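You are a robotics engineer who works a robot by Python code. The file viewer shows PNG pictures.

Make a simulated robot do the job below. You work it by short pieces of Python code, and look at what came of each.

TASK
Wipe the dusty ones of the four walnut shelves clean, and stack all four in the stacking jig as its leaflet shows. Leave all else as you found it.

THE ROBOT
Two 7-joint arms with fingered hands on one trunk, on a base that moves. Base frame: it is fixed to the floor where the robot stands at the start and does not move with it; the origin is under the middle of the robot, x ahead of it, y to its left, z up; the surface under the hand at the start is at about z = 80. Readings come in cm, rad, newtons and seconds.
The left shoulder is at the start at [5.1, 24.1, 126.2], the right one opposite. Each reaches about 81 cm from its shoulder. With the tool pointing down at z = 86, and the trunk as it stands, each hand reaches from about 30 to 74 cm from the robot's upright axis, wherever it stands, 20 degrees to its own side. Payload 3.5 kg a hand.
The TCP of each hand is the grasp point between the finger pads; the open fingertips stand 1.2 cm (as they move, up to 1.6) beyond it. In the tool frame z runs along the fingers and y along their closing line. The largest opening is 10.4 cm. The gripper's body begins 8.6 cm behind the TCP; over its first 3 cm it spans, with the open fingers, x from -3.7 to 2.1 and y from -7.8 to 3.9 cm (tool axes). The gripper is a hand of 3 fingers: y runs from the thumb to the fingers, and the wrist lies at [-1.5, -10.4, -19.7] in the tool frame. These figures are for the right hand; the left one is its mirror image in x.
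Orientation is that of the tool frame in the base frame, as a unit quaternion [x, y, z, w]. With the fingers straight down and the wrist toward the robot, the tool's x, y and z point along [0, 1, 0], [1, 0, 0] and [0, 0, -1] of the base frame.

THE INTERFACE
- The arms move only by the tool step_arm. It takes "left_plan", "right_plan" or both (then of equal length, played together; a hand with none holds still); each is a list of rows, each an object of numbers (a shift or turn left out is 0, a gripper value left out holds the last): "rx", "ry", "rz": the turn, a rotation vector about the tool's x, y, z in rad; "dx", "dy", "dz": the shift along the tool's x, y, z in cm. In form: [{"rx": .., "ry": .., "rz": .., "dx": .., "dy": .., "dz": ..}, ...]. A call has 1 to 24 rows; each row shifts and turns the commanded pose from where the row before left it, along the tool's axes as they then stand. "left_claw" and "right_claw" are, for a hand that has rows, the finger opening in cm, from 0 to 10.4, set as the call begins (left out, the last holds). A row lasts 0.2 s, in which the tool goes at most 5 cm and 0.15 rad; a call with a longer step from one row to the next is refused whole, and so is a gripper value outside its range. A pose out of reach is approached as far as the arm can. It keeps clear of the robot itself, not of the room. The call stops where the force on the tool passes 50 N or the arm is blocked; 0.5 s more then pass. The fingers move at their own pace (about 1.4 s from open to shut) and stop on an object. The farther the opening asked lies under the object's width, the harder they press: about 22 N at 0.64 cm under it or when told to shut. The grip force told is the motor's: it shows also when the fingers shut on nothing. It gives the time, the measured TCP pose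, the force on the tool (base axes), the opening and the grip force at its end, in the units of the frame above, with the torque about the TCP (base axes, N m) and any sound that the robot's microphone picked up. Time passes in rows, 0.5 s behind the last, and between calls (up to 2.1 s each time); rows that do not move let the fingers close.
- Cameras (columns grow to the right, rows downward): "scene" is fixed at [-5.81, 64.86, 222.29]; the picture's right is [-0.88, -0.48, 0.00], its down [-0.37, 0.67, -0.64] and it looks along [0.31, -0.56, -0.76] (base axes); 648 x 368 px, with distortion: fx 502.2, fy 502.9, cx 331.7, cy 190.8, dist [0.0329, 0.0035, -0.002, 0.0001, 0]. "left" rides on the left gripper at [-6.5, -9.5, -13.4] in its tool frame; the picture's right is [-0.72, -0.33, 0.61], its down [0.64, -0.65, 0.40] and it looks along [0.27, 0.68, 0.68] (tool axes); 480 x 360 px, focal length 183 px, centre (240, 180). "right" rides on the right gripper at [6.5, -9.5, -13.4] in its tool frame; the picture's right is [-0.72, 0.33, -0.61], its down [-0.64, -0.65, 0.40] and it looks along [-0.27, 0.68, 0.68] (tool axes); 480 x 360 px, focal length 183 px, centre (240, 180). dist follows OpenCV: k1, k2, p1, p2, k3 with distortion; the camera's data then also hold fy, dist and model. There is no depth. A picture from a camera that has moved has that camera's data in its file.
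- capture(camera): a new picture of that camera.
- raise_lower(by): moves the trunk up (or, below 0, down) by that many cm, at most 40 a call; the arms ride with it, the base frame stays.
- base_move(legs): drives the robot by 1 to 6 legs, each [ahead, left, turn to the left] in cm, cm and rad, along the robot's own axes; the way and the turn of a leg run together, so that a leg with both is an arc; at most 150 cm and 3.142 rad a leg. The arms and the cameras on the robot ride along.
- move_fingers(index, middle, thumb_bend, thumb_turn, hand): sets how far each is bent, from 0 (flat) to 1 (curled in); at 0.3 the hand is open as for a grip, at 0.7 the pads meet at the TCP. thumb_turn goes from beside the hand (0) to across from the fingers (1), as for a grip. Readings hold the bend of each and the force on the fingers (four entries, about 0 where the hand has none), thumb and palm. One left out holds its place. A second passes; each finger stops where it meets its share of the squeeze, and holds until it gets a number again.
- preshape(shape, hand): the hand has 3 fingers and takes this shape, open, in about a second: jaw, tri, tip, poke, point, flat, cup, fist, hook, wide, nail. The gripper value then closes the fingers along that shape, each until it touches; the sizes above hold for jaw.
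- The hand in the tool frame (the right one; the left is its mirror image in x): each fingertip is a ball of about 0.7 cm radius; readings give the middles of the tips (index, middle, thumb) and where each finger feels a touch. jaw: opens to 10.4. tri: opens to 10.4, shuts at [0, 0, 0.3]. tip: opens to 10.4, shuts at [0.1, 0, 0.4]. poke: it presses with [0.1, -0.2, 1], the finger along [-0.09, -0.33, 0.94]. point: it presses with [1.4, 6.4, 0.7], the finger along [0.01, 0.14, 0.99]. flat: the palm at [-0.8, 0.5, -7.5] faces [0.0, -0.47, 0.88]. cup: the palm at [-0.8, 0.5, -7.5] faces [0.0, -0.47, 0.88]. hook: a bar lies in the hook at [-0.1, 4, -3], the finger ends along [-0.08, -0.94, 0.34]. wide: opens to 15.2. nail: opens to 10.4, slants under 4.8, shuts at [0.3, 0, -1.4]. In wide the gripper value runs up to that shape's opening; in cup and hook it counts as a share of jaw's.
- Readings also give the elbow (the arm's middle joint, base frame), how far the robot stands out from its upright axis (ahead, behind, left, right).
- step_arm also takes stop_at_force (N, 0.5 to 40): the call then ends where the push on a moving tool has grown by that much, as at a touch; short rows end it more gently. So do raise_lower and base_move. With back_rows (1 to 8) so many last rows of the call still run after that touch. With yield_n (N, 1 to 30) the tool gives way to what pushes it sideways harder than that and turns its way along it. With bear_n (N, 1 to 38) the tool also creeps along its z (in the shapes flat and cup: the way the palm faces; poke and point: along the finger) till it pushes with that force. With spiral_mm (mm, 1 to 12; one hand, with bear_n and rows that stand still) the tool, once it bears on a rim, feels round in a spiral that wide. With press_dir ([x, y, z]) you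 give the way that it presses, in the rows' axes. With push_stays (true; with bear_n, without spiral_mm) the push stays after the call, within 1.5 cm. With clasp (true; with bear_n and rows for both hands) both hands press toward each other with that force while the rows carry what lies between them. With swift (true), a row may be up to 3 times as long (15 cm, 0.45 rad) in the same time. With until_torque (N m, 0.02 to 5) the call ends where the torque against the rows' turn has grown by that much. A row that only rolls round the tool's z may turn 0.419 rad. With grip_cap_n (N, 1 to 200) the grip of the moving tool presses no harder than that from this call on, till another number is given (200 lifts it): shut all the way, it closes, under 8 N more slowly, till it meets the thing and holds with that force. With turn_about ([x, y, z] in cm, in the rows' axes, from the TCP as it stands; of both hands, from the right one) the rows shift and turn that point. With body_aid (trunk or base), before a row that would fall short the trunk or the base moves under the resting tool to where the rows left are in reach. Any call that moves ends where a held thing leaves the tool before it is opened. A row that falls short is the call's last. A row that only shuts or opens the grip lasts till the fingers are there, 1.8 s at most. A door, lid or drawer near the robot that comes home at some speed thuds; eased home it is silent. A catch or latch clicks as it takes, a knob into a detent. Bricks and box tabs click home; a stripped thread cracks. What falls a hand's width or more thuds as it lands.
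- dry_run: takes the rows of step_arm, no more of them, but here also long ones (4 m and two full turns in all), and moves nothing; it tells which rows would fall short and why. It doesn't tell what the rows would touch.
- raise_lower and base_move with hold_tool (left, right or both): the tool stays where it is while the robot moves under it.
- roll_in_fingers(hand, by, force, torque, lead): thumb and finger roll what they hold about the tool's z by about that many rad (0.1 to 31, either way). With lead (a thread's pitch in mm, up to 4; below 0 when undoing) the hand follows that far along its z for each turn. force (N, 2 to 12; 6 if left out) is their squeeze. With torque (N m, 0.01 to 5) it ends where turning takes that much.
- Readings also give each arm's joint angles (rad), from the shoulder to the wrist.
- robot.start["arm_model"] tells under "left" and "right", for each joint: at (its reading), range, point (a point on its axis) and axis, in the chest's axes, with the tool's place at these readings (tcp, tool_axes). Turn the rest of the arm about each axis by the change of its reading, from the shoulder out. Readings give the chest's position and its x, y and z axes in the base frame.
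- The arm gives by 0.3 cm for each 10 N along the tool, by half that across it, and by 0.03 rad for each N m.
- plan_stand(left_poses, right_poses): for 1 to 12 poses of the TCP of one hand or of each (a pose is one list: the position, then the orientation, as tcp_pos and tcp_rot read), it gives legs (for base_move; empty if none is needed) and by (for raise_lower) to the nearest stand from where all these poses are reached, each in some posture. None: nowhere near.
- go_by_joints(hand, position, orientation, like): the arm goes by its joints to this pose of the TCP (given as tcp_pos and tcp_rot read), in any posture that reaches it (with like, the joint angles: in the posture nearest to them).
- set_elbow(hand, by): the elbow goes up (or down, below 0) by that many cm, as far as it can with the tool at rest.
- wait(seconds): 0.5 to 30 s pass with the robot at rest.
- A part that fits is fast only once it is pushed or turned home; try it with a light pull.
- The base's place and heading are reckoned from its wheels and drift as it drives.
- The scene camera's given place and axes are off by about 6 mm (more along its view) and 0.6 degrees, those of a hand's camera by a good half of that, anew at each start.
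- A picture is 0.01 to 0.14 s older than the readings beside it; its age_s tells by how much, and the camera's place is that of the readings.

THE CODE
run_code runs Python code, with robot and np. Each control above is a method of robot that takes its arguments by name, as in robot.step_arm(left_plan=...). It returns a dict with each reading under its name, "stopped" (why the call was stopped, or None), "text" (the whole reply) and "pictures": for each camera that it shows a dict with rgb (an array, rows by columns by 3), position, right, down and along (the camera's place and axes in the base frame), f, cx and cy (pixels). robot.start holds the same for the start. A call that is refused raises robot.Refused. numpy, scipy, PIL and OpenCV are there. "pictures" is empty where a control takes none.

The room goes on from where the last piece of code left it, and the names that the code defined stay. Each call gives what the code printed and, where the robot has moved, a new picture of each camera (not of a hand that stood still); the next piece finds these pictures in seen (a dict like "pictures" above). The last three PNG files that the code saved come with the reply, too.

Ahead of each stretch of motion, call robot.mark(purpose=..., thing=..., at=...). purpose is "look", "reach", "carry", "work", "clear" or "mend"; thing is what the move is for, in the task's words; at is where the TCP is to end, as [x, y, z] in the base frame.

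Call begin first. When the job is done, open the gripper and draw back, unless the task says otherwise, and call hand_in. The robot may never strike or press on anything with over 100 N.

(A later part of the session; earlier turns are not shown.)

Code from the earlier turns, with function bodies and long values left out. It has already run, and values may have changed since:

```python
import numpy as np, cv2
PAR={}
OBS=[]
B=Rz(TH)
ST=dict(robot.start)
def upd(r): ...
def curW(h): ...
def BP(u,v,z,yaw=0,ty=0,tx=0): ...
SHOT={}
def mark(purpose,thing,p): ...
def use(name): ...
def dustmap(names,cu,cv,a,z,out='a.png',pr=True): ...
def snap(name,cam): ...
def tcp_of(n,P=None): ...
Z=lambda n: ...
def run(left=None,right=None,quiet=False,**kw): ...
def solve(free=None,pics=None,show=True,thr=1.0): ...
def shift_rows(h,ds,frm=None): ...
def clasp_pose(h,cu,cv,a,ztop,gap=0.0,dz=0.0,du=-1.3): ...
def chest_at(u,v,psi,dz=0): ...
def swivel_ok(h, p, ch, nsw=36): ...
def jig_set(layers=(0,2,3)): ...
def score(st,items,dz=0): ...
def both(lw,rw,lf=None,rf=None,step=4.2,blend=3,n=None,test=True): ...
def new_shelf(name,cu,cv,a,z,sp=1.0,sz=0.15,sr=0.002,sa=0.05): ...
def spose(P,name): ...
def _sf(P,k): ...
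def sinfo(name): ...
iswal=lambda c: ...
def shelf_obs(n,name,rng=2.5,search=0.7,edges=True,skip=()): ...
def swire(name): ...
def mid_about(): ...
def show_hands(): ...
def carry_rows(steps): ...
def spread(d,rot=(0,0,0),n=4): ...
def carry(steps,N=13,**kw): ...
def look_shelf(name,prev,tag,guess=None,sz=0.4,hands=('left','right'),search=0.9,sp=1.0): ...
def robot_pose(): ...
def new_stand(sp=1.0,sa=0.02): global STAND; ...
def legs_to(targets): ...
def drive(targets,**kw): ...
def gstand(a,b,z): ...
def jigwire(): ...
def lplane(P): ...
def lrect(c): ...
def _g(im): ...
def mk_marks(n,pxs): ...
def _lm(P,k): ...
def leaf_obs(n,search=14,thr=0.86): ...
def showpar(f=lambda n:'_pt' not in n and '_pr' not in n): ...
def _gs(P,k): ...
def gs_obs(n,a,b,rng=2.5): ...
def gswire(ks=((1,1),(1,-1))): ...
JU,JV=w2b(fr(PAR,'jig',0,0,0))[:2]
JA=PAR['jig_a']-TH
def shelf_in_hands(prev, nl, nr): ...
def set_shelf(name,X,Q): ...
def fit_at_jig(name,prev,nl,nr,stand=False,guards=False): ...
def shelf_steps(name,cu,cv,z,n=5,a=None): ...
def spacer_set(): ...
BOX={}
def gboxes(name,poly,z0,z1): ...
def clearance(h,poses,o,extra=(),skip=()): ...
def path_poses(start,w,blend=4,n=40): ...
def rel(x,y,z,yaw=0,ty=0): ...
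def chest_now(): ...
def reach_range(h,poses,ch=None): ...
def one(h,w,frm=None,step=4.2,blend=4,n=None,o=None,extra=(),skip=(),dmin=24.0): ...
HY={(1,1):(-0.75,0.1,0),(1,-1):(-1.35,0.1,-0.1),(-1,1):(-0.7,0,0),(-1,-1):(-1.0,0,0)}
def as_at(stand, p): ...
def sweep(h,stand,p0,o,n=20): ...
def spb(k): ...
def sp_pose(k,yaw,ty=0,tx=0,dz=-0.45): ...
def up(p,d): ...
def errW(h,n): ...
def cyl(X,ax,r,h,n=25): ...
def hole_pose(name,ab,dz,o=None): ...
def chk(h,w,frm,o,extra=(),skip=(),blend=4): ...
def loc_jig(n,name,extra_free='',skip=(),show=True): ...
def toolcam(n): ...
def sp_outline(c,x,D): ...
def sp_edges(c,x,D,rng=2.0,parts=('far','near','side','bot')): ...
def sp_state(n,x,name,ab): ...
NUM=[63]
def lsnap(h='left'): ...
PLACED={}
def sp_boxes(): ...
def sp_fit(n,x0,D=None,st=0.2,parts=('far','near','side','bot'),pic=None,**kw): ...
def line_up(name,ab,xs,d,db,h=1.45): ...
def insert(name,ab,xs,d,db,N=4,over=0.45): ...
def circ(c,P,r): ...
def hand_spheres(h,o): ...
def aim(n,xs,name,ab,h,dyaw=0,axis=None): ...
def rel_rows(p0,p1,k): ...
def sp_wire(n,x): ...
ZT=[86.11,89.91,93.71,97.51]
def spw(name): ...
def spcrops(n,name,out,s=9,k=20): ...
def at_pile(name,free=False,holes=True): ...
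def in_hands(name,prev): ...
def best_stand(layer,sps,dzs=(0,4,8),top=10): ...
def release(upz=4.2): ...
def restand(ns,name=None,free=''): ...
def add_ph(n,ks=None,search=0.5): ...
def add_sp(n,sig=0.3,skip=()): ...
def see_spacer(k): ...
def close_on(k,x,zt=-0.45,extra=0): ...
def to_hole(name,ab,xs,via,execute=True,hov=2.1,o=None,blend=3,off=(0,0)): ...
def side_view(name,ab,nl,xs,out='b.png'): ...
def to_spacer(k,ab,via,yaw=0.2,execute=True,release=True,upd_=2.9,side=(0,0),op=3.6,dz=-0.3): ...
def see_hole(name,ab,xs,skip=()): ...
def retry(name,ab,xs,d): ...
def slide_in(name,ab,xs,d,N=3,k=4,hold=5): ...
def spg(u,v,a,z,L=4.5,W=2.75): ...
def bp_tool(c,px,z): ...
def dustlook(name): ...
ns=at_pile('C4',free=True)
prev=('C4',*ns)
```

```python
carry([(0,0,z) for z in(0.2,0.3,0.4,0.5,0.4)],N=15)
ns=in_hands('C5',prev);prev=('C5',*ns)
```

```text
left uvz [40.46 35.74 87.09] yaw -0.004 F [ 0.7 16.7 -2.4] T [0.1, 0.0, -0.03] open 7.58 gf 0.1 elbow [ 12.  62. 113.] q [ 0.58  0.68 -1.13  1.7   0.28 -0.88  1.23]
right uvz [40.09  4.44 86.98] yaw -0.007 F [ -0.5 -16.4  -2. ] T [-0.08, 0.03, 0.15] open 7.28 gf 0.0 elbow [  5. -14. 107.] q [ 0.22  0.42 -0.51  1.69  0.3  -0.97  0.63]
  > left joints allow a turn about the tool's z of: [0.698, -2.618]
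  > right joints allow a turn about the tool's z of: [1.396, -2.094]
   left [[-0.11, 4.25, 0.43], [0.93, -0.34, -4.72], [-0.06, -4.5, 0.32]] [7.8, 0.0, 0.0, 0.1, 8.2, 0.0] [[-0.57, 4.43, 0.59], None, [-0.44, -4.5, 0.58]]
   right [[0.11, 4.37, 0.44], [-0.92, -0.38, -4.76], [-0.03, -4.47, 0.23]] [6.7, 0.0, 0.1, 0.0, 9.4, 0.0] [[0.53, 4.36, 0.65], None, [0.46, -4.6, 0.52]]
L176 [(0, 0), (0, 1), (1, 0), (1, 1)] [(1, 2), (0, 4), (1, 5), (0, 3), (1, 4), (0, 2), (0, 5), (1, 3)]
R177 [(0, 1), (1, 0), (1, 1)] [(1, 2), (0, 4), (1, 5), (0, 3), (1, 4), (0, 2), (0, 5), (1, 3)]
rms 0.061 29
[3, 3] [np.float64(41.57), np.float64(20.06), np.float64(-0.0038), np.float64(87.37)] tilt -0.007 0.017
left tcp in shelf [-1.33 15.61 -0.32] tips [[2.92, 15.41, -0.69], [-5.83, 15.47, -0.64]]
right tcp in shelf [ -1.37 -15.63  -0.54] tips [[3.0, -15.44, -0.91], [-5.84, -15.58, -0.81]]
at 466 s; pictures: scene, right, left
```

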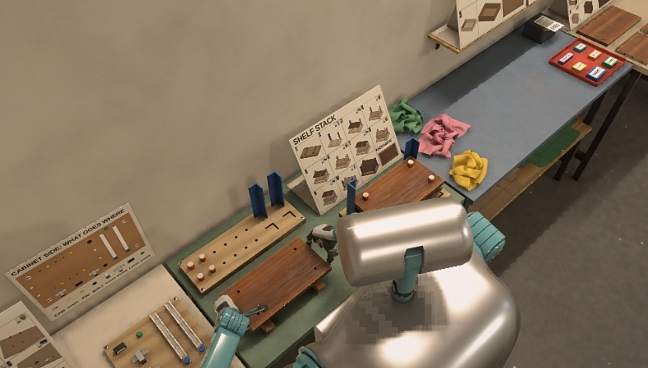

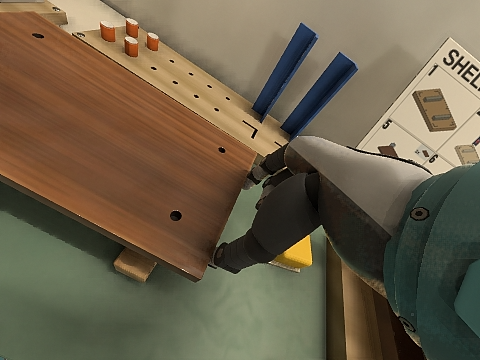

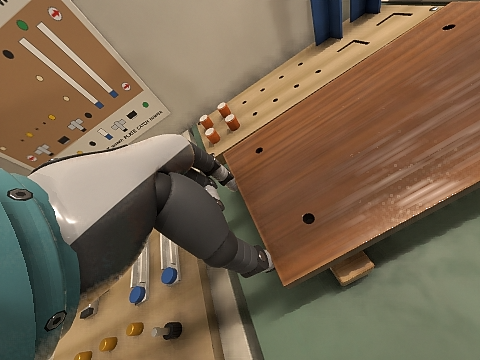

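```python
def raise_back(name,ztop,n=7):
    s=sinfo(name);st_=shelf_steps(name,34.5,s[1],ztop,n=n,a=JA)
    carry(st_,N=15)
raise_back('C5',95.15)
ns=in_hands('C6',prev);prev=('C6',*ns)
q,ps=robot_pose();s=sinfo('C6');J3=(q[0],q[1]+JV-s[1]-0.3,None);print(J3,ps);sp_boxes()
for h in('left','right'): print(sweep(h,J3,curW(h),7.5))
sn='S%d'%NUM[0];snap(sn,'scene');dustmap([sn],43.2,20,-0.005,84.2)
```

```text
left uvz [33.32 35.78 94.75] yaw -0.006 F [ 1.8 14.9 -1.7] T [0.14, 0.05, -0.13] open 7.49 gf 0.0 elbow [ 10.  66. 115.] q [ 0.49  0.85 -1.07  2.17  0.24 -1.16  1.33]
right uvz [33.11  4.5  94.6 ] yaw -0.001 F [ -0.4 -15.2  -2.7] T [-0.09, 0.03, 0.29] open 6.93 gf 0.1 elbow [ -0. -17. 108.] q [ 0.04  0.54 -0.44  2.15  0.28 -1.21  0.74]
  > left joints allow a turn about the tool's z of: [0.873, -1.047]
  > right joints allow a turn about the tool's z of: [1.222, -4.014]
   left [[0.06, 4.41, 0.4], [0.93, -0.34, -4.72], [-0.06, -4.5, 0.32]] [6.1, 0.0, 0.1, 0.0, 8.7, 0.0] [[-0.46, 4.4, 0.57], None, [-0.51, -4.48, 0.54]]
   right [[-0.03, 4.33, 0.27], [-0.92, -0.38, -4.76], [-0.03, -4.47, 0.23]] [4.0, 0.1, 0.1, 0.1, 10.7, 0.0] [[0.52, 4.29, 0.53], None, [0.48, -4.58, 0.65]]
L178 [(0, 0), (0, 1), (1, 0), (1, 1)] [(1, 2), (0, 4), (1, 5), (0, 3), (0, 2), (0, 5), (1, 3)]
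R179 [(0, 1), (1, 1)] [(1, 2), (0, 3), (0, 2), (0, 5), (1, 3)]
rms 0.077 24
[3, 3] [np.float64(34.59), np.float64(20.08), np.float64(-0.0038), np.float64(95.01)] tilt 0.001 0.008
left tcp in shelf [-1.39 15.57 -0.23] tips [[3.03, 15.53, -0.56], [-5.89, 15.45, -0.6]]
right tcp in shelf [ -1.39 -15.55  -0.45] tips [[2.94, -15.51, -0.64], [-5.85, -15.53, -0.76]]
(np.float64(-5.600914216738169), np.float64(-29.591213284443036), None) -0.012267460351623571
((np.float64(3.42), 'spcP(1, -1, 1)', 19, 0), np.float64(-5.6))
((np.float64(1.86), 'spcP(1, -1, 1)', 9, 6), np.float64(-5.6))
S179
[[ 40  39  36  36  36  36  37  38  38  37  39  39  39  38  43]
 [ 39  36  34  34  34  35  34  35  36  35  34  36  38  37  38]
 [ 74  60  37  35  33  34  35  36  36  36  37  36  35  37  38]
 [ 76  68  34  35  36  37  37  37  37  40  39  37  36  37  38]
 [ 85  65  36  38  39  40  38  39  38  38  37  39  40  41  42]
 [116  71  41  40  41  40  42  40  39  39  38  44  45  45  47]
 [123  75  43  43  42  41  40  40  41  42  44  49  49  47  47]
 [126  96  69  56  50  44  47  48  46  46  48  49  50  54  53]]
at 468 s; pictures: scene, right, left, a.png
```

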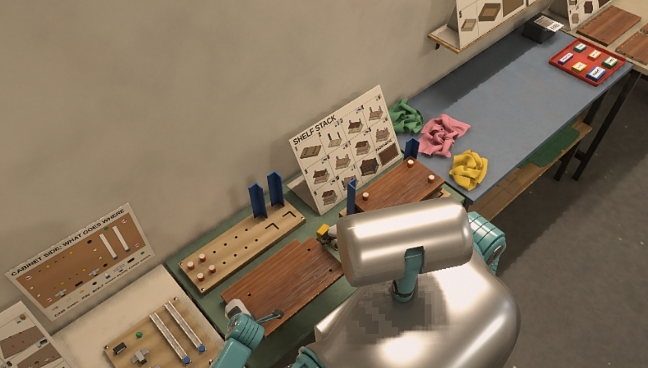

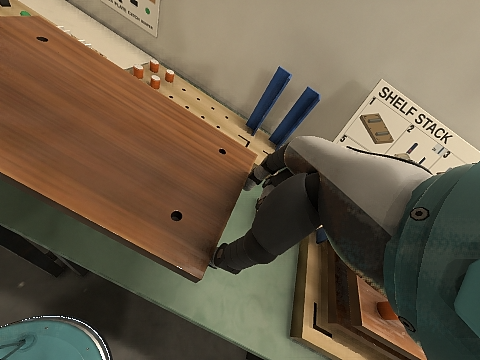

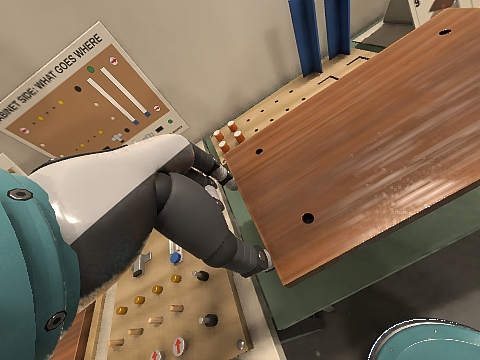

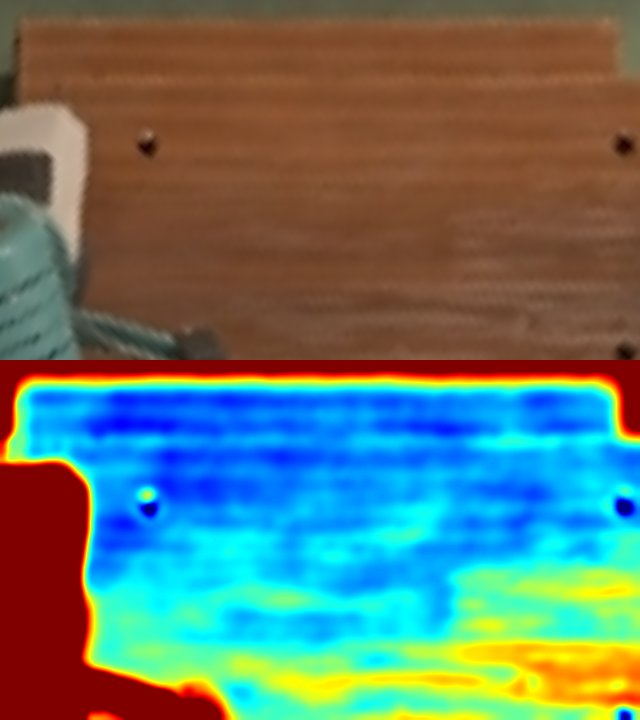

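```python
def yaw_rows(h,a):
    r_=curW(h)[1].T@np.array([0,0,a]);return [dict(zip(('rx','ry','rz'),map(float,r_)))]
run(yaw_rows('left',-0.006)+Z(1),yaw_rows('right',0.011)+Z(1),clasp=True,bear_n=17);show_hands()
ns=in_hands('C7',prev);prev=('C7',*ns)
```

```text
left uvz [33.23 35.64 94.91] yaw -0.009 F [ 0.  15.7 -2.8] T [0.12, 0.03, -0.07] open 7.49 gf 0.1 elbow [  9.  66. 115.] q [ 0.5   0.84 -1.07  2.17  0.24 -1.17  1.32]
right uvz [33.09  4.46 94.67] yaw 0.002 F [ -0.1 -16.5  -0.2] T [-0.07, 0.03, 0.22] open 7.76 gf 0.1 elbow [ -0. -17. 108.] q [ 0.04  0.54 -0.44  2.15  0.28 -1.22  0.74]
  > left joints allow a turn about the tool's z of: [0.873, -1.047]
  > right joints allow a turn about the tool's z of: [1.222, -4.014]
   left [[0.06, 4.41, 0.4], [0.93, -0.34, -4.72], [-0.01, -4.42, 0.36]] [7.6, 0.1, 0.0, 0.0, 9.0, 0.1] [[-0.38, 4.51, 0.62], None, [-0.52, -4.49, 0.52]]
   right [[0.03, 4.29, 0.38], [-0.92, -0.38, -4.76], [-0.01, -4.33, 0.41]] [6.0, 0.0, 0.1, 0.1, 10.7, 0.1] [[0.35, 4.36, 0.65], None, [0.49, -4.51, 0.54]]
L180 [(0, 0), (0, 1), (1, 0), (1, 1)] [(1, 2), (0, 4), (1, 5), (1, 4), (0, 2)]
R181 [(0, 1), (1, 0), (1, 1)] [(1, 2), (0, 4), (0, 3), (1, 4), (0, 5), (1, 3)]
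rms 0.094 24
[3, 3] [np.float64(34.56), np.float64(20.05), np.float64(-0.0029), np.float64(95.0)] tilt 0.006 0.02
left tcp in shelf [-1.4  15.56 -0.23] tips [[3.02, 15.5, -0.53], [-5.81, 15.49, -0.68]]
right tcp in shelf [ -1.44 -15.56  -0.35] tips [[2.86, -15.42, -0.59], [-5.76, -15.5, -0.86]]
at 469 s; pictures: scene, right
```

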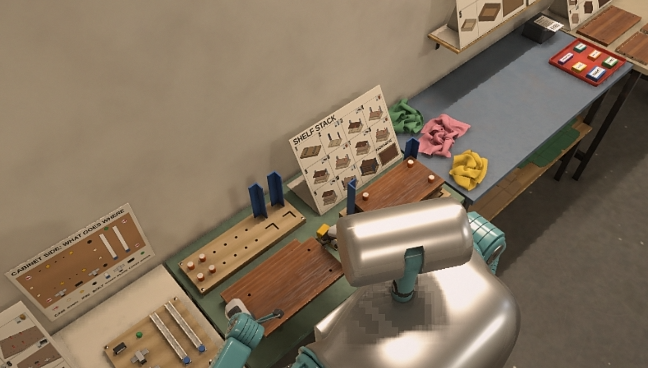

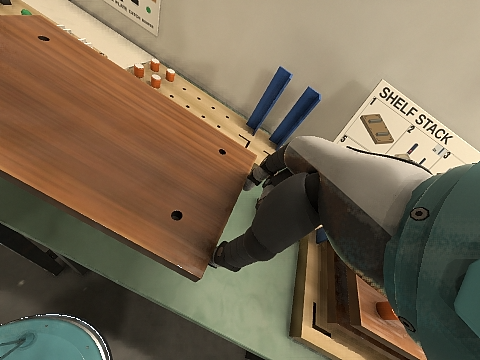

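```python
def holes_px(name):
    out={}
    for o in OBS:
        if o[1][:2]==('sf',name) and o[0][0] in'LR': out.setdefault(o[0],{})[o[1][3:]]=np.round(o[2],2).tolist()
    return out
for nm in['B2','B3','B4','B5','B6','C2','C3','C5','C6','C7']:
    h_=holes_px(nm);print(nm,{k:(round(SHOT[k][2]['clock'],1),v.get((1,1) if k[0]=='L' else (1,-1)),v.get((-1,1) if k[0]=='L' else (-1,-1))) for k,v in h_.items()})
    X,Q=spose(PAR,nm)
    print('    ',[[round(float((Q.T@(tcp_of(k)[0]+tcp_of(k)[1]@np.array([0,y,0.38])-X))[2]),2) for y in(4.3,-4.4)] for k in h_])
```

```text
B2 {'L102': (311.1, [258.35, 149.62], [306.82, 217.47]), 'R103': (311.1, [222.16, 150.36], [175.37, 216.24])}
     [[-0.75, -0.81], [-0.88, -0.9]]
B3 {'L104': (312.8, [258.32, 150.2], [307.23, 217.74]), 'R105': (312.8, [222.78, 151.21], [176.73, 216.3])}
     [[-0.73, -0.83], [-0.84, -0.97]]
B4 {'L106': (322.7, [258.64, 150.78], [307.19, 220.2]), 'R107': (322.7, [222.5, 151.06], [176.35, 217.4])}
     [[-0.64, -0.54], [-0.81, -0.75]]
B5 {'L108': (324.0, [258.45, 150.45], [306.8, 219.99]), 'R109': (324.0, [222.57, 151.26], [176.34, 218.3])}
     [[-0.69, -0.58], [-0.77, -0.63]]
B6 {'L110': (325.5, [258.52, 150.64], [307.07, 220.92]), 'R111': (325.5, [222.53, 151.15], [176.43, 218.62])}
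     [[-0.66, -0.44], [-0.76, -0.53]]
C2 {'L164': (457.4, [257.93, 153.97], [306.0, 223.83]), 'R165': (457.4, [224.0, 154.38], [180.5, 221.03])}
     [[-0.46, -0.48], [-0.45, -0.47]]
C3 {'L166': (459.1, [256.81, 153.63], [303.85, 224.01]), 'R167': (459.1, [221.79, 152.61], [176.2, 219.02])}
     [[-0.47, -0.37], [-0.48, -0.4]]
C5 {'L176': (465.8, [259.21, 150.46], [308.65, 218.59]), 'R177': (465.8, [221.91, 150.2], [175.9, 215.91])}
     [[-0.66, -0.71], [-0.88, -0.95]]
C6 {'L178': (467.7, [259.11, 151.47], [308.08, 218.37]), 'R179': (467.7, [222.48, 151.54], [176.62, 216.05])}
     [[-0.53, -0.67], [-0.74, -0.89]]
C7 {'L180': (468.6, [258.9, 151.67], [307.79, 217.93]), 'R181': (468.6, [222.3, 151.86], [176.9, 215.48])}
     [[-0.5, -0.7], [-0.6, -0.83]]
at 469 s; pictures: none, as the robot has not moved
```

```python
run(yaw_rows('left',-0.009)+Z(1),yaw_rows('right',0.016)+Z(1),clasp=True,bear_n=18);show_hands()
ns=in_hands('C8',prev);prev=('C8',*ns)
ff=[ST[h+'_finger forces'] for h in('left','right')]
assert min(f[0] for f in ff)>7.5 and min(f[4] for f in ff)>5.5
drive([J3]);show_hands()
nl=lsnap();nr=lsnap('right')
fit_at_jig('C9',prev,nl,nr,stand=True);prev=('C9',nl,nr);print(robot_pose())
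def depth(nm,ns):
    X,Q=spose(PAR,nm);print('tips under the top',[[round(float((Q.T@(tcp_of(k)[0]+tcp_of(k)[1]@np.array([0,y,0.38])-X))[2]),2) for y in(4.3,-4.4)] for k in ns])
depth('C9',(nl,nr))
```

```text
left uvz [33.29 35.63 94.96] yaw -0.018 F [ 1.1 17.6 -2.5] T [0.1, 0.06, 0.04] open 6.98 gf 0.0 elbow [  9.  66. 115.] q [ 0.5   0.85 -1.07  2.17  0.24 -1.16  1.31]
right uvz [33.1   4.47 94.69] yaw 0.015 F [  0.5 -17.5  -2.9] T [-0.1, 0.0, 0.08] open 7.21 gf 0.1 elbow [ -0. -17. 108.] q [ 0.04  0.55 -0.44  2.15  0.29 -1.2   0.72]
  > left joints allow a turn about the tool's z of: [0.873, -1.047]
  > right joints allow a turn about the tool's z of: [1.222, -4.014]
   left [[0.05, 4.28, 0.31], [0.93, -0.34, -4.72], [0.05, -4.46, 0.19]] [9.0, 0.0, 0.0, 0.1, 8.6, 0.1] [[-0.28, 4.35, 0.63], None, [-0.52, -4.59, 0.51]]
   right [[-0.03, 4.48, 0.41], [-0.92, -0.38, -4.76], [0.13, -4.43, 0.27]] [7.8, 0.0, 0.0, 0.0, 9.8, 0.1] [[0.39, 4.55, 0.58], None, [0.64, -4.53, 0.44]]
L182 [(0, 0), (0, 1), (1, 0), (1, 1)] [(1, 2), (0, 4), (1, 5), (0, 3), (1, 4), (0, 2), (0, 5), (1, 3)]
R183 [(0, 1), (1, 1)] [(1, 2), (0, 4), (0, 3), (1, 4), (0, 5), (1, 3)]
rms 0.08 26
[3, 3] [np.float64(34.57), np.float64(20.08), np.float64(-0.0022), np.float64(95.08)] tilt 0.006 0.022
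left tcp in shelf [-1.36 15.54 -0.25] tips [[2.92, 15.45, -0.44], [-5.81, 15.61, -0.59]]
right tcp in shelf [ -1.47 -15.58  -0.42] tips [[3.02, -15.45, -0.68], [-5.89, -15.47, -0.8]]
[[0.63, -51.41, 0.0]] -> (array([ -6.32740205, -30.65342988]), np.float64(-0.025267460351623583))
left uvz [ 32.97 -16.87  94.81] yaw -0.013 F [ 0.8 18.1 -2.6] T [0.16, 0.06, 0.29] open 7.51 gf 0.0 elbow [  9.  14. 115.] q [ 0.5   0.84 -1.07  2.17  0.24 -1.16  1.32]
right uvz [ 32.62 -48.09  94.68] yaw 0.003 F [ -1.2 -17.6  -2.6] T [-0.1, -0.02, -0.08] open 7.38 gf 0.0 elbow [ -1. -69. 108.] q [ 0.04  0.55 -0.44  2.15  0.28 -1.21  0.73]
   left [[-0.02, 4.43, 0.38], [0.93, -0.34, -4.72], [-0.04, -4.52, 0.37]] [11.9, 0.0, 0.0, 0.0, 6.0, 0.0] [[-0.44, 4.46, 0.7], None, [-0.45, -4.5, 0.52]]
   right [[-0.03, 4.48, 0.41], [-0.92, -0.38, -4.76], [0.02, -4.46, 0.36]] [9.7, 0.1, 0.0, 0.1, 8.2, 0.0] [[0.33, 4.48, 0.67], None, [0.56, -4.48, 0.43]]
rms 0.182 50
   R185 ('lm', 17) [0.7 1. ]
[19, 17] [3, 3] [20, 13, 11, 18] shelf [ 34.13  -32.12   -0.011  94.95 ] tilt 0.003 0.008
 corner 1 side gap 1.43 to leg end 2.67 to back 5.54
 corner -1 side gap -0.86 to leg end 2.86 to back 5.7
(array([ -6.44046877, -30.22400967]), np.float64(-0.02817837060660261))
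tips under the top [[-0.5, -0.63], [-0.61, -0.78]]
at 473 s; pictures: scene, right, left
```

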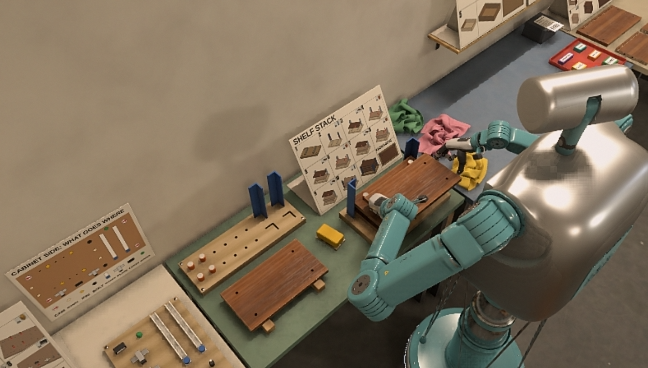

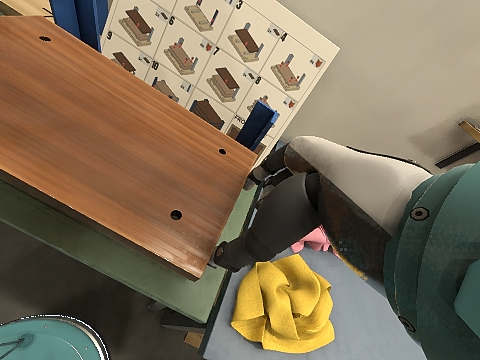

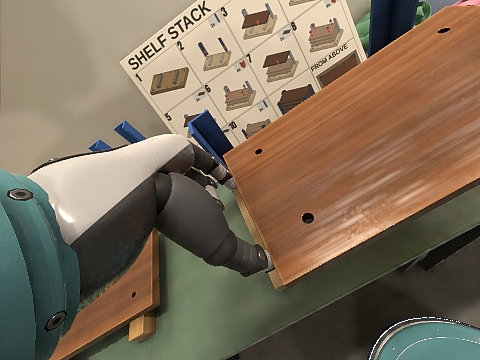

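```python
ZT=[86.11,89.92,93.73,97.54]
sn='S%d'%NUM[0];snap(sn,'scene');use(sn)
new_shelf('D0',43.2,20.0,-0.005,84.2,sp=0.7,sz=0.03,sr=0.001,sa=0.03)
print(shelf_obs(sn,'D0',2.5,0.8,edges=False));solve('D0_',[sn]);print(sinfo('D0'));dustmap([sn],*sinfo('D0'))
carry(shelf_steps('C9',36.3,JV,94.4,n=4),N=17)
nl=lsnap();nr=lsnap('right');fit_at_jig('C10',prev,nl,nr);prev=('C10',nl,nr);depth('C10',(nl,nr))
```

```text
[(-1, -1, np.float64(0.38), np.float64(0.02)), (-1, 1, np.float64(0.39), np.float64(0.04)), (1, -1, np.float64(0.39), np.float64(0.02)), (1, 1, np.float64(0.37), np.float64(0.01))]
rms 0.096 4
[np.float64(43.23), np.float64(20.02), np.float64(-0.0034), np.float64(84.2)]
S185
[[40 39 36 36 37 36 37 38 38 38 38 39 39 38 43]
 [38 34 33 33 34 35 35 36 37 35 33 35 37 34 39]
 [36 33 36 38 37 35 37 37 37 36 35 37 37 38 43]
 [38 39 39 39 39 38 36 37 36 40 41 43 44 43 44]
 [41 42 41 39 37 37 38 39 40 43 44 43 43 44 47]
 [41 41 42 41 42 43 44 42 45 46 46 48 48 48 50]
 [40 38 39 40 39 41 41 42 43 43 44 46 46 44 46]
 [38 37 37 38 38 38 37 41 40 40 42 43 45 47 46]]
left uvz [ 34.95 -15.56  94.26] yaw -0.009 F [ 1.3 16.1  0. ] T [0.1, 0.01, 0.28] open 7.64 gf 0.0 elbow [ 10.  14. 115.] q [ 0.52  0.84 -1.06  2.1   0.28 -1.11  1.29]
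right uvz [ 34.73 -46.61  94.24] yaw 0.009 F [  0.2 -16.9  -2.7] T [-0.11, 0.06, -0.1] open 7.38 gf 0.0 elbow [  1. -68. 107.] q [ 0.12  0.5  -0.47  2.06  0.29 -1.2   0.7 ]
  > left joints allow a turn about the tool's z of: [0.873, -1.92]
  > right joints allow a turn about the tool's z of: [1.222, -3.84]
   left [[-0.02, 4.43, 0.38], [0.93, -0.34, -4.72], [0.11, -4.42, 0.35]] [11.2, 0.0, 0.0, 0.0, 5.3, 0.0] [[-0.35, 4.51, 0.73], None, [-0.49, -4.5, 0.39]]
   right [[-0.03, 4.48, 0.41], [-0.92, -0.38, -4.76], [0.02, -4.46, 0.36]] [9.5, 0.0, 0.0, 0.0, 6.9, 0.0] [[0.38, 4.45, 0.76], None, [0.58, -4.51, 0.5]]
rms 0.159 48
[18, 17] [3, 3] [21, 6, 6, 17] shelf [ 36.23  -31.12   -0.005  94.41 ] tilt 0.004 0.015
 corner 1 side gap 0.37 to leg end 0.66 to back 3.53
 corner -1 side gap 0.19 to leg end 0.68 to back 3.51
tips under the top [[-0.45, -0.66], [-0.58, -0.8]]
at 474 s; pictures: scene, right, left, a.png
```

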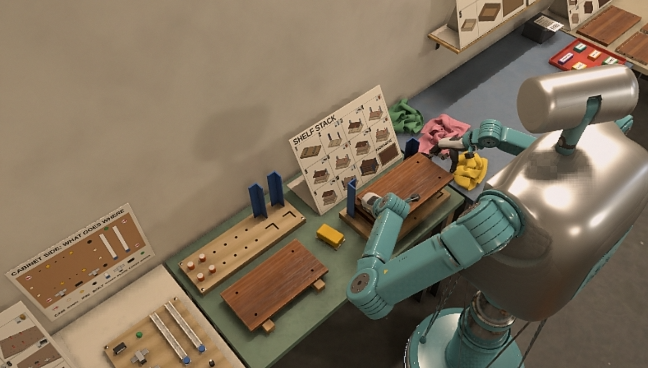

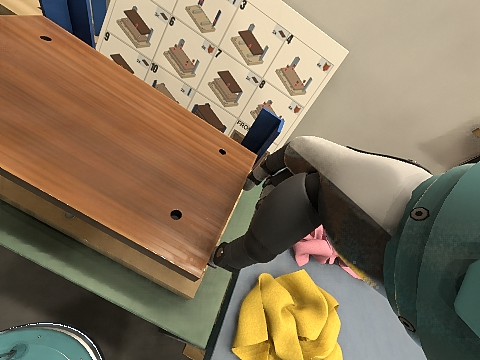

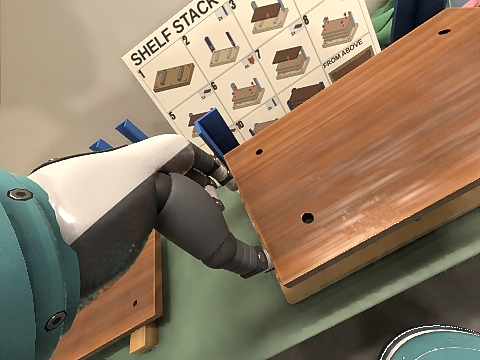

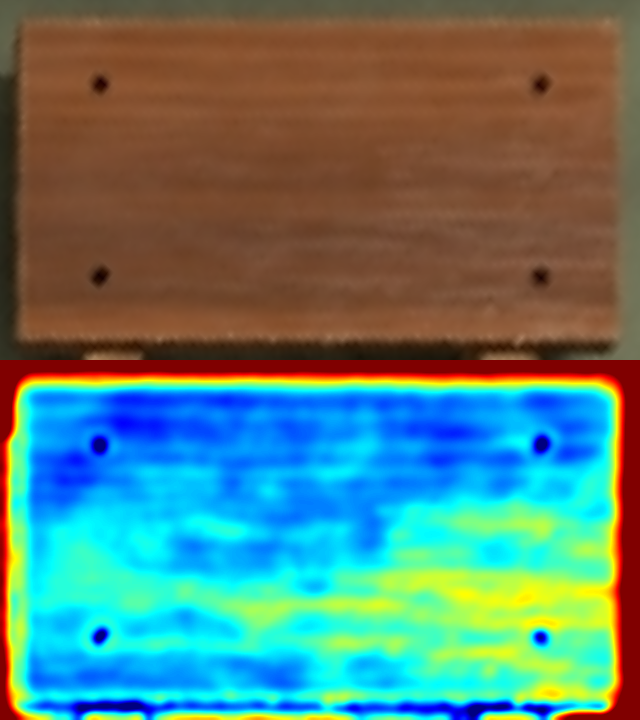

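```python
for h,n_ in(('left',nl),('right',nr)):
    X,Q=tcp_of(n_);print(h,clearance(h,[(X+B@[3.28,0.08,-0.3],Q),(X+B@[3.28,0.08,-0.7],Q)],7.35,skip=('shelf','spc')))
st_=shelf_steps('C10',JU-0.02,JV-0.02,94.15,n=5)
dv=sum(s[1] for s in st_);st_=[(s[0],dv if i==0 else 0,s[2],s[3]) for i,s in enumerate(st_)]
carry(st_,N=17)
nl=lsnap();nr=lsnap('right');fit_at_jig('C11',prev,nl,nr);prev=('C11',nl,nr);depth('C11',(nl,nr))
```

```text
left (np.float64(1.01), 'guard110', 1, 1)
right (np.float64(1.06), 'guard1-11', 1, 1)
left uvz [ 38.29 -15.47  93.68] yaw -0.008 F [ 0.4 16.8 -2.9] T [0.11, 0.1, 0.34] open 7.33 gf 0.1 elbow [ 11.  13. 115.] q [ 0.56  0.8  -1.04  1.98  0.31 -1.04  1.24]
right uvz [ 38.07 -46.55  93.94] yaw 0.005 F [ -0.7 -17.4  -3.2] T [-0.13, 0.01, -0.26] open 7.16 gf 0.1 elbow [  3. -67. 107.] q [ 0.21  0.46 -0.48  1.95  0.29 -1.17  0.67]
  > left joints allow a turn about the tool's z of: [0.698, -2.094]
  > right joints allow a turn about the tool's z of: [1.396, -3.665]
   left [[-0.02, 4.43, 0.38], [0.93, -0.34, -4.72], [0.11, -4.42, 0.35]] [12.2, 0.0, 0.1, 0.0, 5.0, 0.1] [[-0.42, 4.53, 0.64], None, [-0.35, -4.53, 0.47]]
   right [[-0.03, 4.48, 0.41], [-0.92, -0.38, -4.76], [-0.03, -4.42, 0.27]] [11.3, 0.0, 0.1, 0.1, 5.8, 0.0] [[0.38, 4.61, 0.77], None, [0.41, -4.34, 0.36]]
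rms 0.153 41
[16, 14] [3, 3] [12, 0, 9, 5] shelf [ 39.61  -30.99   -0.005  94.06 ] tilt -0.008 -0.008
 corner 1 side gap 0.22 to leg end -2.72 to back 0.15
 corner -1 side gap 0.35 to leg end -2.7 to back 0.13
tips under the top [[-0.43, -0.6], [-0.64, -0.81]]
at 476 s; pictures: scene, right, left
```

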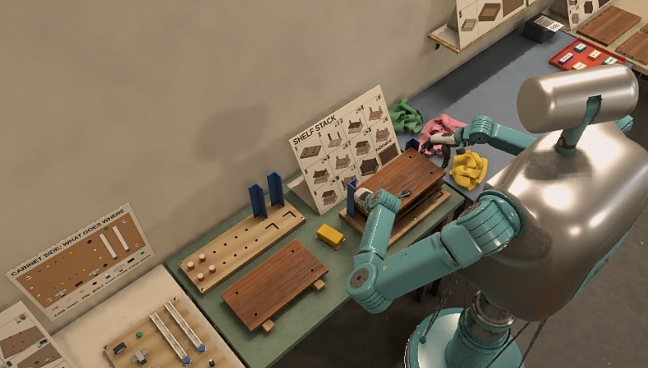

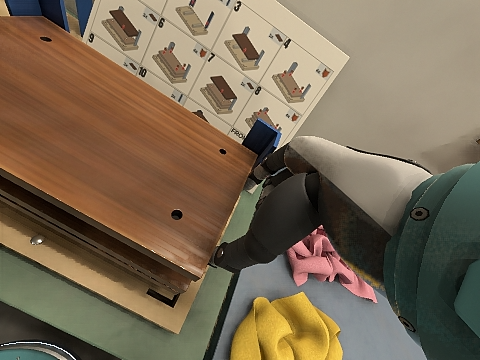

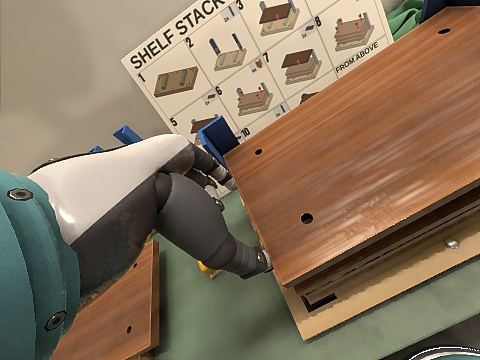

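```python
carry([(-0.05,-0.04,-0.2),(0,0,-0.17),(0,0,-0.12)],N=14)
nl=lsnap();nr=lsnap('right');fit_at_jig('C12',prev,nl,nr);prev=('C12',nl,nr)
```

```text
left uvz [ 38.27 -15.5   93.61] yaw -0.007 F [ 0.1 16.1 -0.5] T [0.1, 0.06, 0.36] open 7.43 gf 0.1 elbow [ 11.  13. 115.] q [ 0.55  0.8  -1.04  1.98  0.3  -1.03  1.24]
right uvz [ 38.08 -46.65  93.47] yaw 0.005 F [  0.7 -15.5  -2. ] T [-0.05, 0.09, -0.28] open 7.49 gf 0.0 elbow [  3. -67. 107.] q [ 0.2   0.46 -0.48  1.94  0.29 -1.16  0.67]
  > left joints allow a turn about the tool's z of: [0.698, -2.094]
  > right joints allow a turn about the tool's z of: [1.396, -3.665]
   left [[-0.02, 4.43, 0.38], [0.93, -0.34, -4.72], [0.11, -4.42, 0.35]] [11.8, 0.0, 0.0, 0.1, 3.8, 0.1] [[-0.4, 4.48, 0.84], None, [-0.44, -4.47, 0.39]]
   right [[-0.03, 4.48, 0.41], [-0.92, -0.38, -4.76], [-0.03, -4.46, 0.27]] [10.8, 0.1, 0.0, 0.1, 4.5, 0.0] [[0.48, 4.41, 0.64], None, [0.51, -4.52, 0.37]]
rms 0.124 42
[17, 15] [3, 3] [9, 0, 10, 5] shelf [ 39.58  -31.07   -0.006  93.79 ] tilt -0.002 -0.004
 corner 1 side gap 0.31 to leg end -2.7 to back 0.17
 corner -1 side gap 0.26 to leg end -2.66 to back 0.17
at 477 s; pictures: scene, right
```

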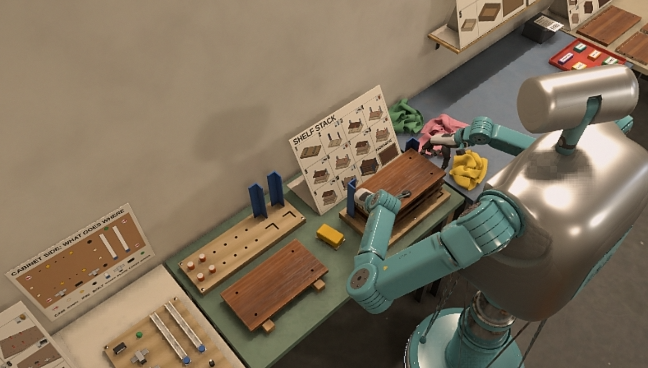

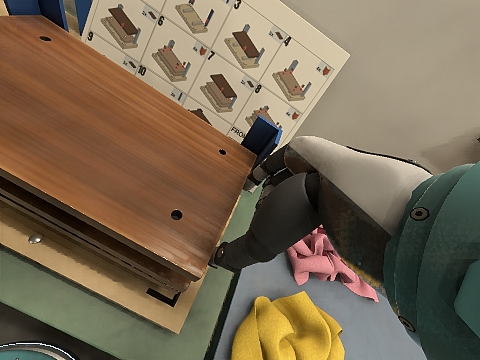

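```python
def release(upz=8.2,rout=6.0):
    f=lambda s:[(0,s*0.7,-0.08),(0,s*0.8,0),(0,s*0.7,0)]
    g=lambda s,o:[(-0.3,s*o*w_,upz*w_) for w_ in(0.15,0.3,0.33,0.22)]
    a,b=shift_rows('left',f(1)+g(1,0)),shift_rows('right',f(-1)+g(-1,rout));t=robot.dry_run(left_plan=a,right_plan=b)['text'];assert t.startswith('every'),t
    tl,tr=curW('left'),curW('right');tl=(tl[0]+B@[-1.2,1.6,upz],tl[1]);tr=(tr[0]+B@[-1.2,-1.6-rout,upz],tr[1])
    mark('clear','shelf',tl);r=run(a,b)
    if r['stopped']:
        l0,r0=curW('left'),curW('right');a,b=both([(l0[0]+B@[0,0.6,0.2],l0[1]),tl],[(r0[0]+B@[0,-0.6,0.2],r0[1]),tr],n=5,blend=0.5);run(a,b)
release()
BOX['shelf'][1][2]=93.73;PLACED.clear();sp_boxes();BOX['pile']=(np.array([35.1,4.9,80.]),np.array([51.4,35.2,84.25]))
def refit_top(name,g,ns):
    new_shelf(name,*g,sp=0.5,sz=0.05,sr=0.001)
    for s_,h_ in((10,0.6),(5,0.3)):
        k=[(leaf_obs(n_,s_),len(shelf_obs(n_,name,3,h_,edges=False)),gs_obs(n_,1,1),gs_obs(n_,1,-1)) for n_ in ns];solve('|'.join(n_+'_' for n_ in ns)+f'|{name}_',ns,show=s_==5)
    print(k,sinfo(name))
nl=lsnap();nr=lsnap('right');refit_top('C13',(39.58,-31.07,-0.006,93.73),[nl,nr])
M3=(-2,-2,np.radians(-41));print(sweep('left',M3,curW('left'),10.4),sweep('right',M3,curW('right'),7.4))
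```

```text
left uvz [ 36.85 -13.86 101.8 ] yaw -0.026 F [-0.1 -1.2  0.5] T [-0.01, -0.06, -0.02] open 7.38 gf 0.1 elbow [ 11.  16. 119.] q [ 0.63  0.94 -0.95  2.21  0.49 -1.17  1.22]
right uvz [ 36.96 -54.43 101.85] yaw 0.02 F [ 0.6  0.  -0.6] T [0.0, 0.0, -0.01] open 7.53 gf 0.0 elbow [  3. -74. 111.] q [ 0.2   0.71 -0.27  2.14  0.63 -1.27  0.63]
  > left joints allow a turn about the tool's z of: [3.84, -1.92]
  > right joints allow a turn about the tool's z of: [1.047, -3.665]
rms 0.113 58
[(24, 3, 10, 11), (22, 3, 8, 11)] [np.float64(39.5), np.float64(-31.11), np.float64(-0.0053), np.float64(93.75)]
((np.float64(2.2), 'guard110', 7, 6), np.float64(-2.0)) ((np.float64(7.66), 'guard1-11', 0, 0), np.float64(-2.0))
at 479 s; pictures: scene, right, left
```

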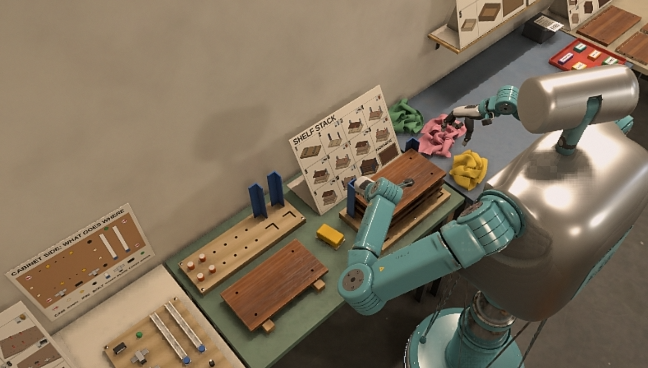

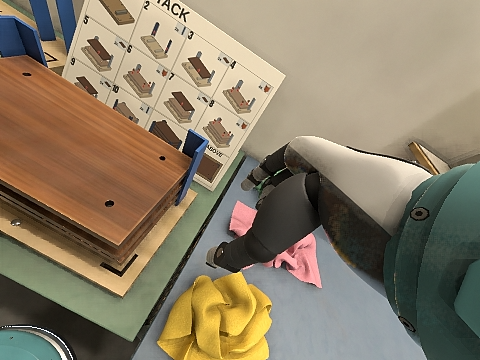

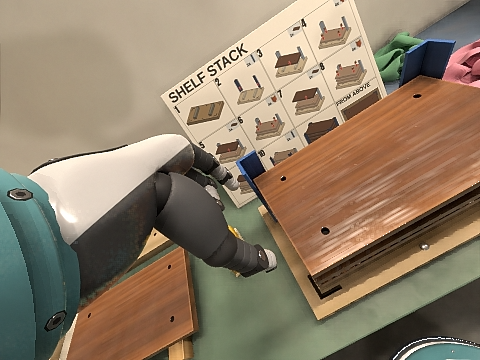

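```python
HY[(1,-1)]=(-1.24,0.06,-0.12)
it=[('left',f'ho{a}{b}',BP(JU+a*4.8,JV+b*11,ZT[2]+z,*o)) for (a,b),o in HY.items() for z in(1.7,5.5)]+[('left',f'sp{k}',BP(*spb(k)[:2],84.2,0.3)) for k in[(0,1),(1,1),(0,0),(1,0)]]
ch=chest_at(*M3,8);print([(nm,round(float(swivel_ok(h,p,ch,24)[0]),2),round(float(swivel_ok(h,p,ch,24)[1]),1)) for h,nm,p in it])
assert score(M3,it,8)[0]>3
mark('reach','spacer',sp_pose((0,1),0.3))
upd(robot.preshape(shape='tri',hand='left'))
drive([M3])
nl=lsnap();nr=lsnap('right');restand([nl,nr],'C13')
_hs1=hand_spheres
def hand_spheres(h,o):
    sp=_hs1(h,o)
    if h=='left' and ST.get('left_shape')=='tri': k=max(o-1.2,0);sp=np.vstack([sp,[1.15,3.25+0.35*k,-2.3,0.9],[1.05,2.3+0.45*k,-0.9,0.85]])
    return sp
for o in[(-1.24,0.06,-0.12),(-1.24,0.03,-0.06),(-1.24,0.08,-0.17),(-1.24,0,0)]:
    T=hole_pose('C13',(1,-1),1.8,o);T=(T[0]-T[1]@[0.0,0.15,0],T[1]);print(o,clearance('left',[T,up(T,1)],1.2,(),('shelf',)),clearance('left',[T,up(T,1)],3,(),('shelf',)))
```

```text
[('ho11', 0.56, 37.5), ('ho11', 0.49, 35.7), ('ho1-1', 0.49, 52.7), ('ho1-1', 0.53, 51.4), ('ho-11', 0.38, 33.1), ('ho-11', 0.29, 31.1), ('ho-1-1', 0.36, 50.8), ('ho-1-1', 0.38, 49.5), ('sp(0, 1)', 1.06, 47.6), ('sp(1, 1)', 0.66, 51.6), ('sp(0, 0)', 0.88, 49.4), ('sp(1, 0)', 0.5, 53.2)]
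[[-6.23, 28.47, -0.69]] -> (array([-1.30772495, -1.50411689]), np.float64(-0.7301783706066025))
left uvz [ 41.92 -16.97 101.77] yaw -0.731 F [-0.6 -1.   1.1] T [0.02, -0.03, 0.02] open 9.63 gf 0.1 elbow [ 42.  23. 119.] q [ 0.63  0.94 -0.95  2.21  0.49 -1.17  1.22]
right uvz [ 15.74 -47.78 101.76] yaw -0.682 F [-0.8 -0.6  0. ] T [0.02, -0.01, -0.01] open 7.53 gf 0.1 elbow [-23. -41. 112.] q [ 0.2   0.71 -0.27  2.14  0.62 -1.26  0.63]
rms 0.153 33
[17, 6, 4, 2, 7, 6, 0, 15] (array([-1.39534055, -1.80274499]), np.float64(-0.7265706868072901)) [array([ 41.89, -17.05, 101.75]), array([ 15.84, -48.11, 101.82])]
(-1.24, 0.06, -0.12) (np.float64(0.56), 'guard1-11', 0, 26) (np.float64(0.14), 'guard1-11', 0, 26)
(-1.24, 0.03, -0.06) (np.float64(0.35), 'guard1-11', 0, 26) (np.float64(-0.09), 'guard1-11', 0, 26)
(-1.24, 0.08, -0.17) (np.float64(0.75), 'guard1-11', 0, 26) (np.float64(0.35), 'guard1-11', 0, 26)
(-1.24, 0, 0) (np.float64(0.17), 'guard1-11', 0, 26) (np.float64(-0.28), 'guard1-11', 0, 26)
at 483 s; pictures: scene, right, left
```

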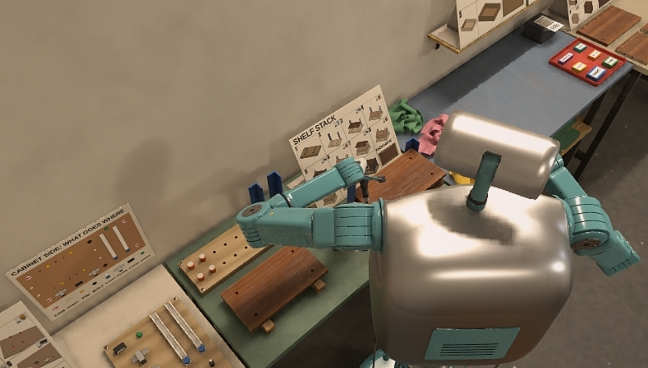

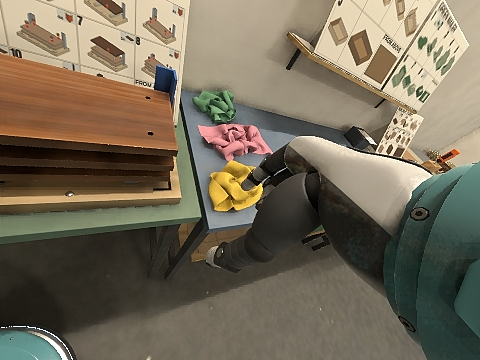

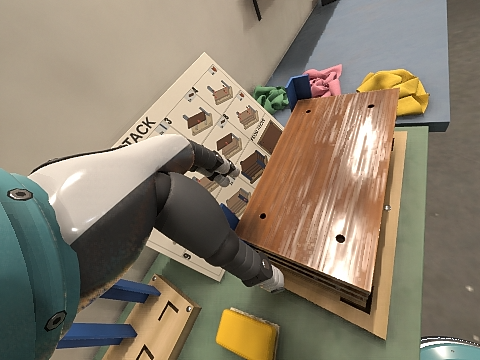

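```python
x=to_spacer((0,1),(1,-1),[BP(46.5,-7,101.6,-0.5,-0.1),BP(56,22,91.5,0.15,0.05,-0.1)],yaw=0.3,release=False,dz=-0.4)
```

```text
start (np.float64(2.18), 'guard110', 1, 6)
reach (np.float64(28.2), np.float64(45.0)) clear (np.float64(1.25), 'spc01', 38, 17)
down (np.float64(0.53), 'board', 4, 17)
18 rows every row is in reach
left uvz [60.27 31.63 84.32] yaw 0.292 F [-0.4  0.4 -0.1] T [0.01, 0.01, 0.0] open 3.71 gf 0.1 elbow [ 38.  35. 128.] q [ 0.04  1.44 -1.11  1.5  -0.01 -0.7   2.37]
  > left joints allow a turn about the tool's z of: [0.524, -2.269]
L196 [(0, 1)] [(1, 2), (0, 4), (1, 5), (0, 3), (1, 4), (0, 2), (1, 3)]
L196 [(0, 1)] [(1, 2), (0, 4), (1, 5), (0, 3), (1, 4), (0, 2), (1, 3)]
rms 0.076 8
L196 top [ 0.079  0.464 -0.271] tilt [-0.058 -0.122] {'far': 21, 'near': 17, 'side': 12, 'bot': 21} rms 0.11
model [ 0.072  0.419 -0.271] tcp [60.09 31.43 84.25]
at 490 s; pictures: scene, left, a.png
```

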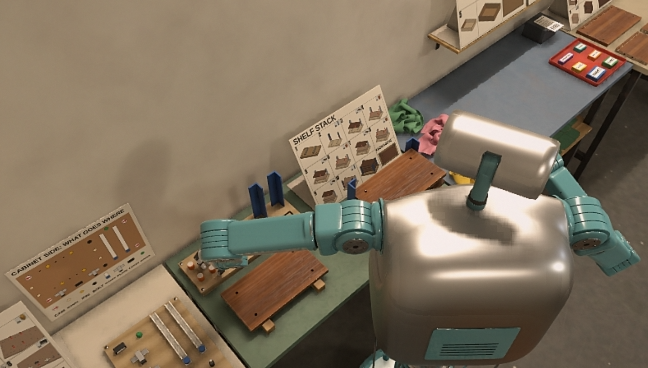

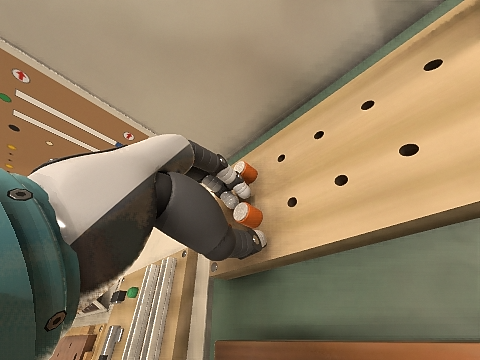

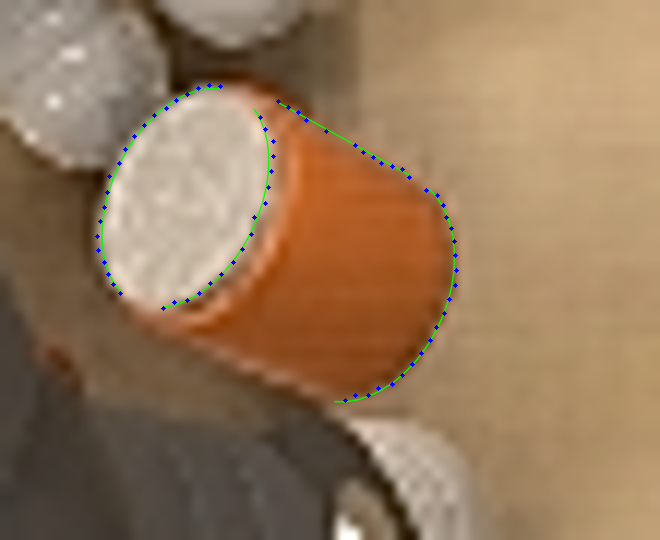

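```python
xs=close_on((0,1),x,zt=-0.4)
o=HY[(1,-1)][1:]
VIA=[BP(57,24,91.5,0.2,*o),BP(40,-9,98.6,-0.6,*o),BP(38.5,-21,98.8,-0.9,*o),BP(40.5,-37,98.6,-1.2,*o)]
to_hole('C13',(1,-1),xs,VIA,execute=False,off=(-0.5,0.3))
```

```text
shift [0.05 0.26 0.13]
left uvz [60.64 31.74 84.32] yaw 0.295 F [-0.8 -0.4  0.5] T [0.01, 0.0, 0.03] open 1.12 gf 7.7 elbow [ 38.  35. 128.] q [ 0.04  1.44 -1.11  1.48 -0.01 -0.69  2.37]
  > left joints allow a turn about the tool's z of: [0.524, -2.094]
L197 [] [(1, 2), (0, 4), (1, 5), (0, 3), (1, 4), (0, 2), (1, 3)]
model [-0.003  0.067 -0.283] expected z -0.4 [[-0.93, 1.16, 0.43], [0.88, 1.16, 0.4], [0.02, -1.59, 0.28]] [2.4, 2.0, 0.0, 0.0, 5.3, 0.0]
L197 top [ 0.008  0.114 -0.322] tilt [-0.052 -0.125] {'far': 20, 'near': 11, 'side': 12, 'bot': 13} rms 0.1
reach (np.float64(26.0), np.float64(52.3)) clear (np.float64(1.58), 'guard1-10', 38, 28)
shelf (np.float64(0.96), 'shelf', 39, 30) end (np.float64(0.41), 'guard1-11', 1, 27)
23 rows every row is in reach
at 491 s; pictures: scene, left, a.png
```

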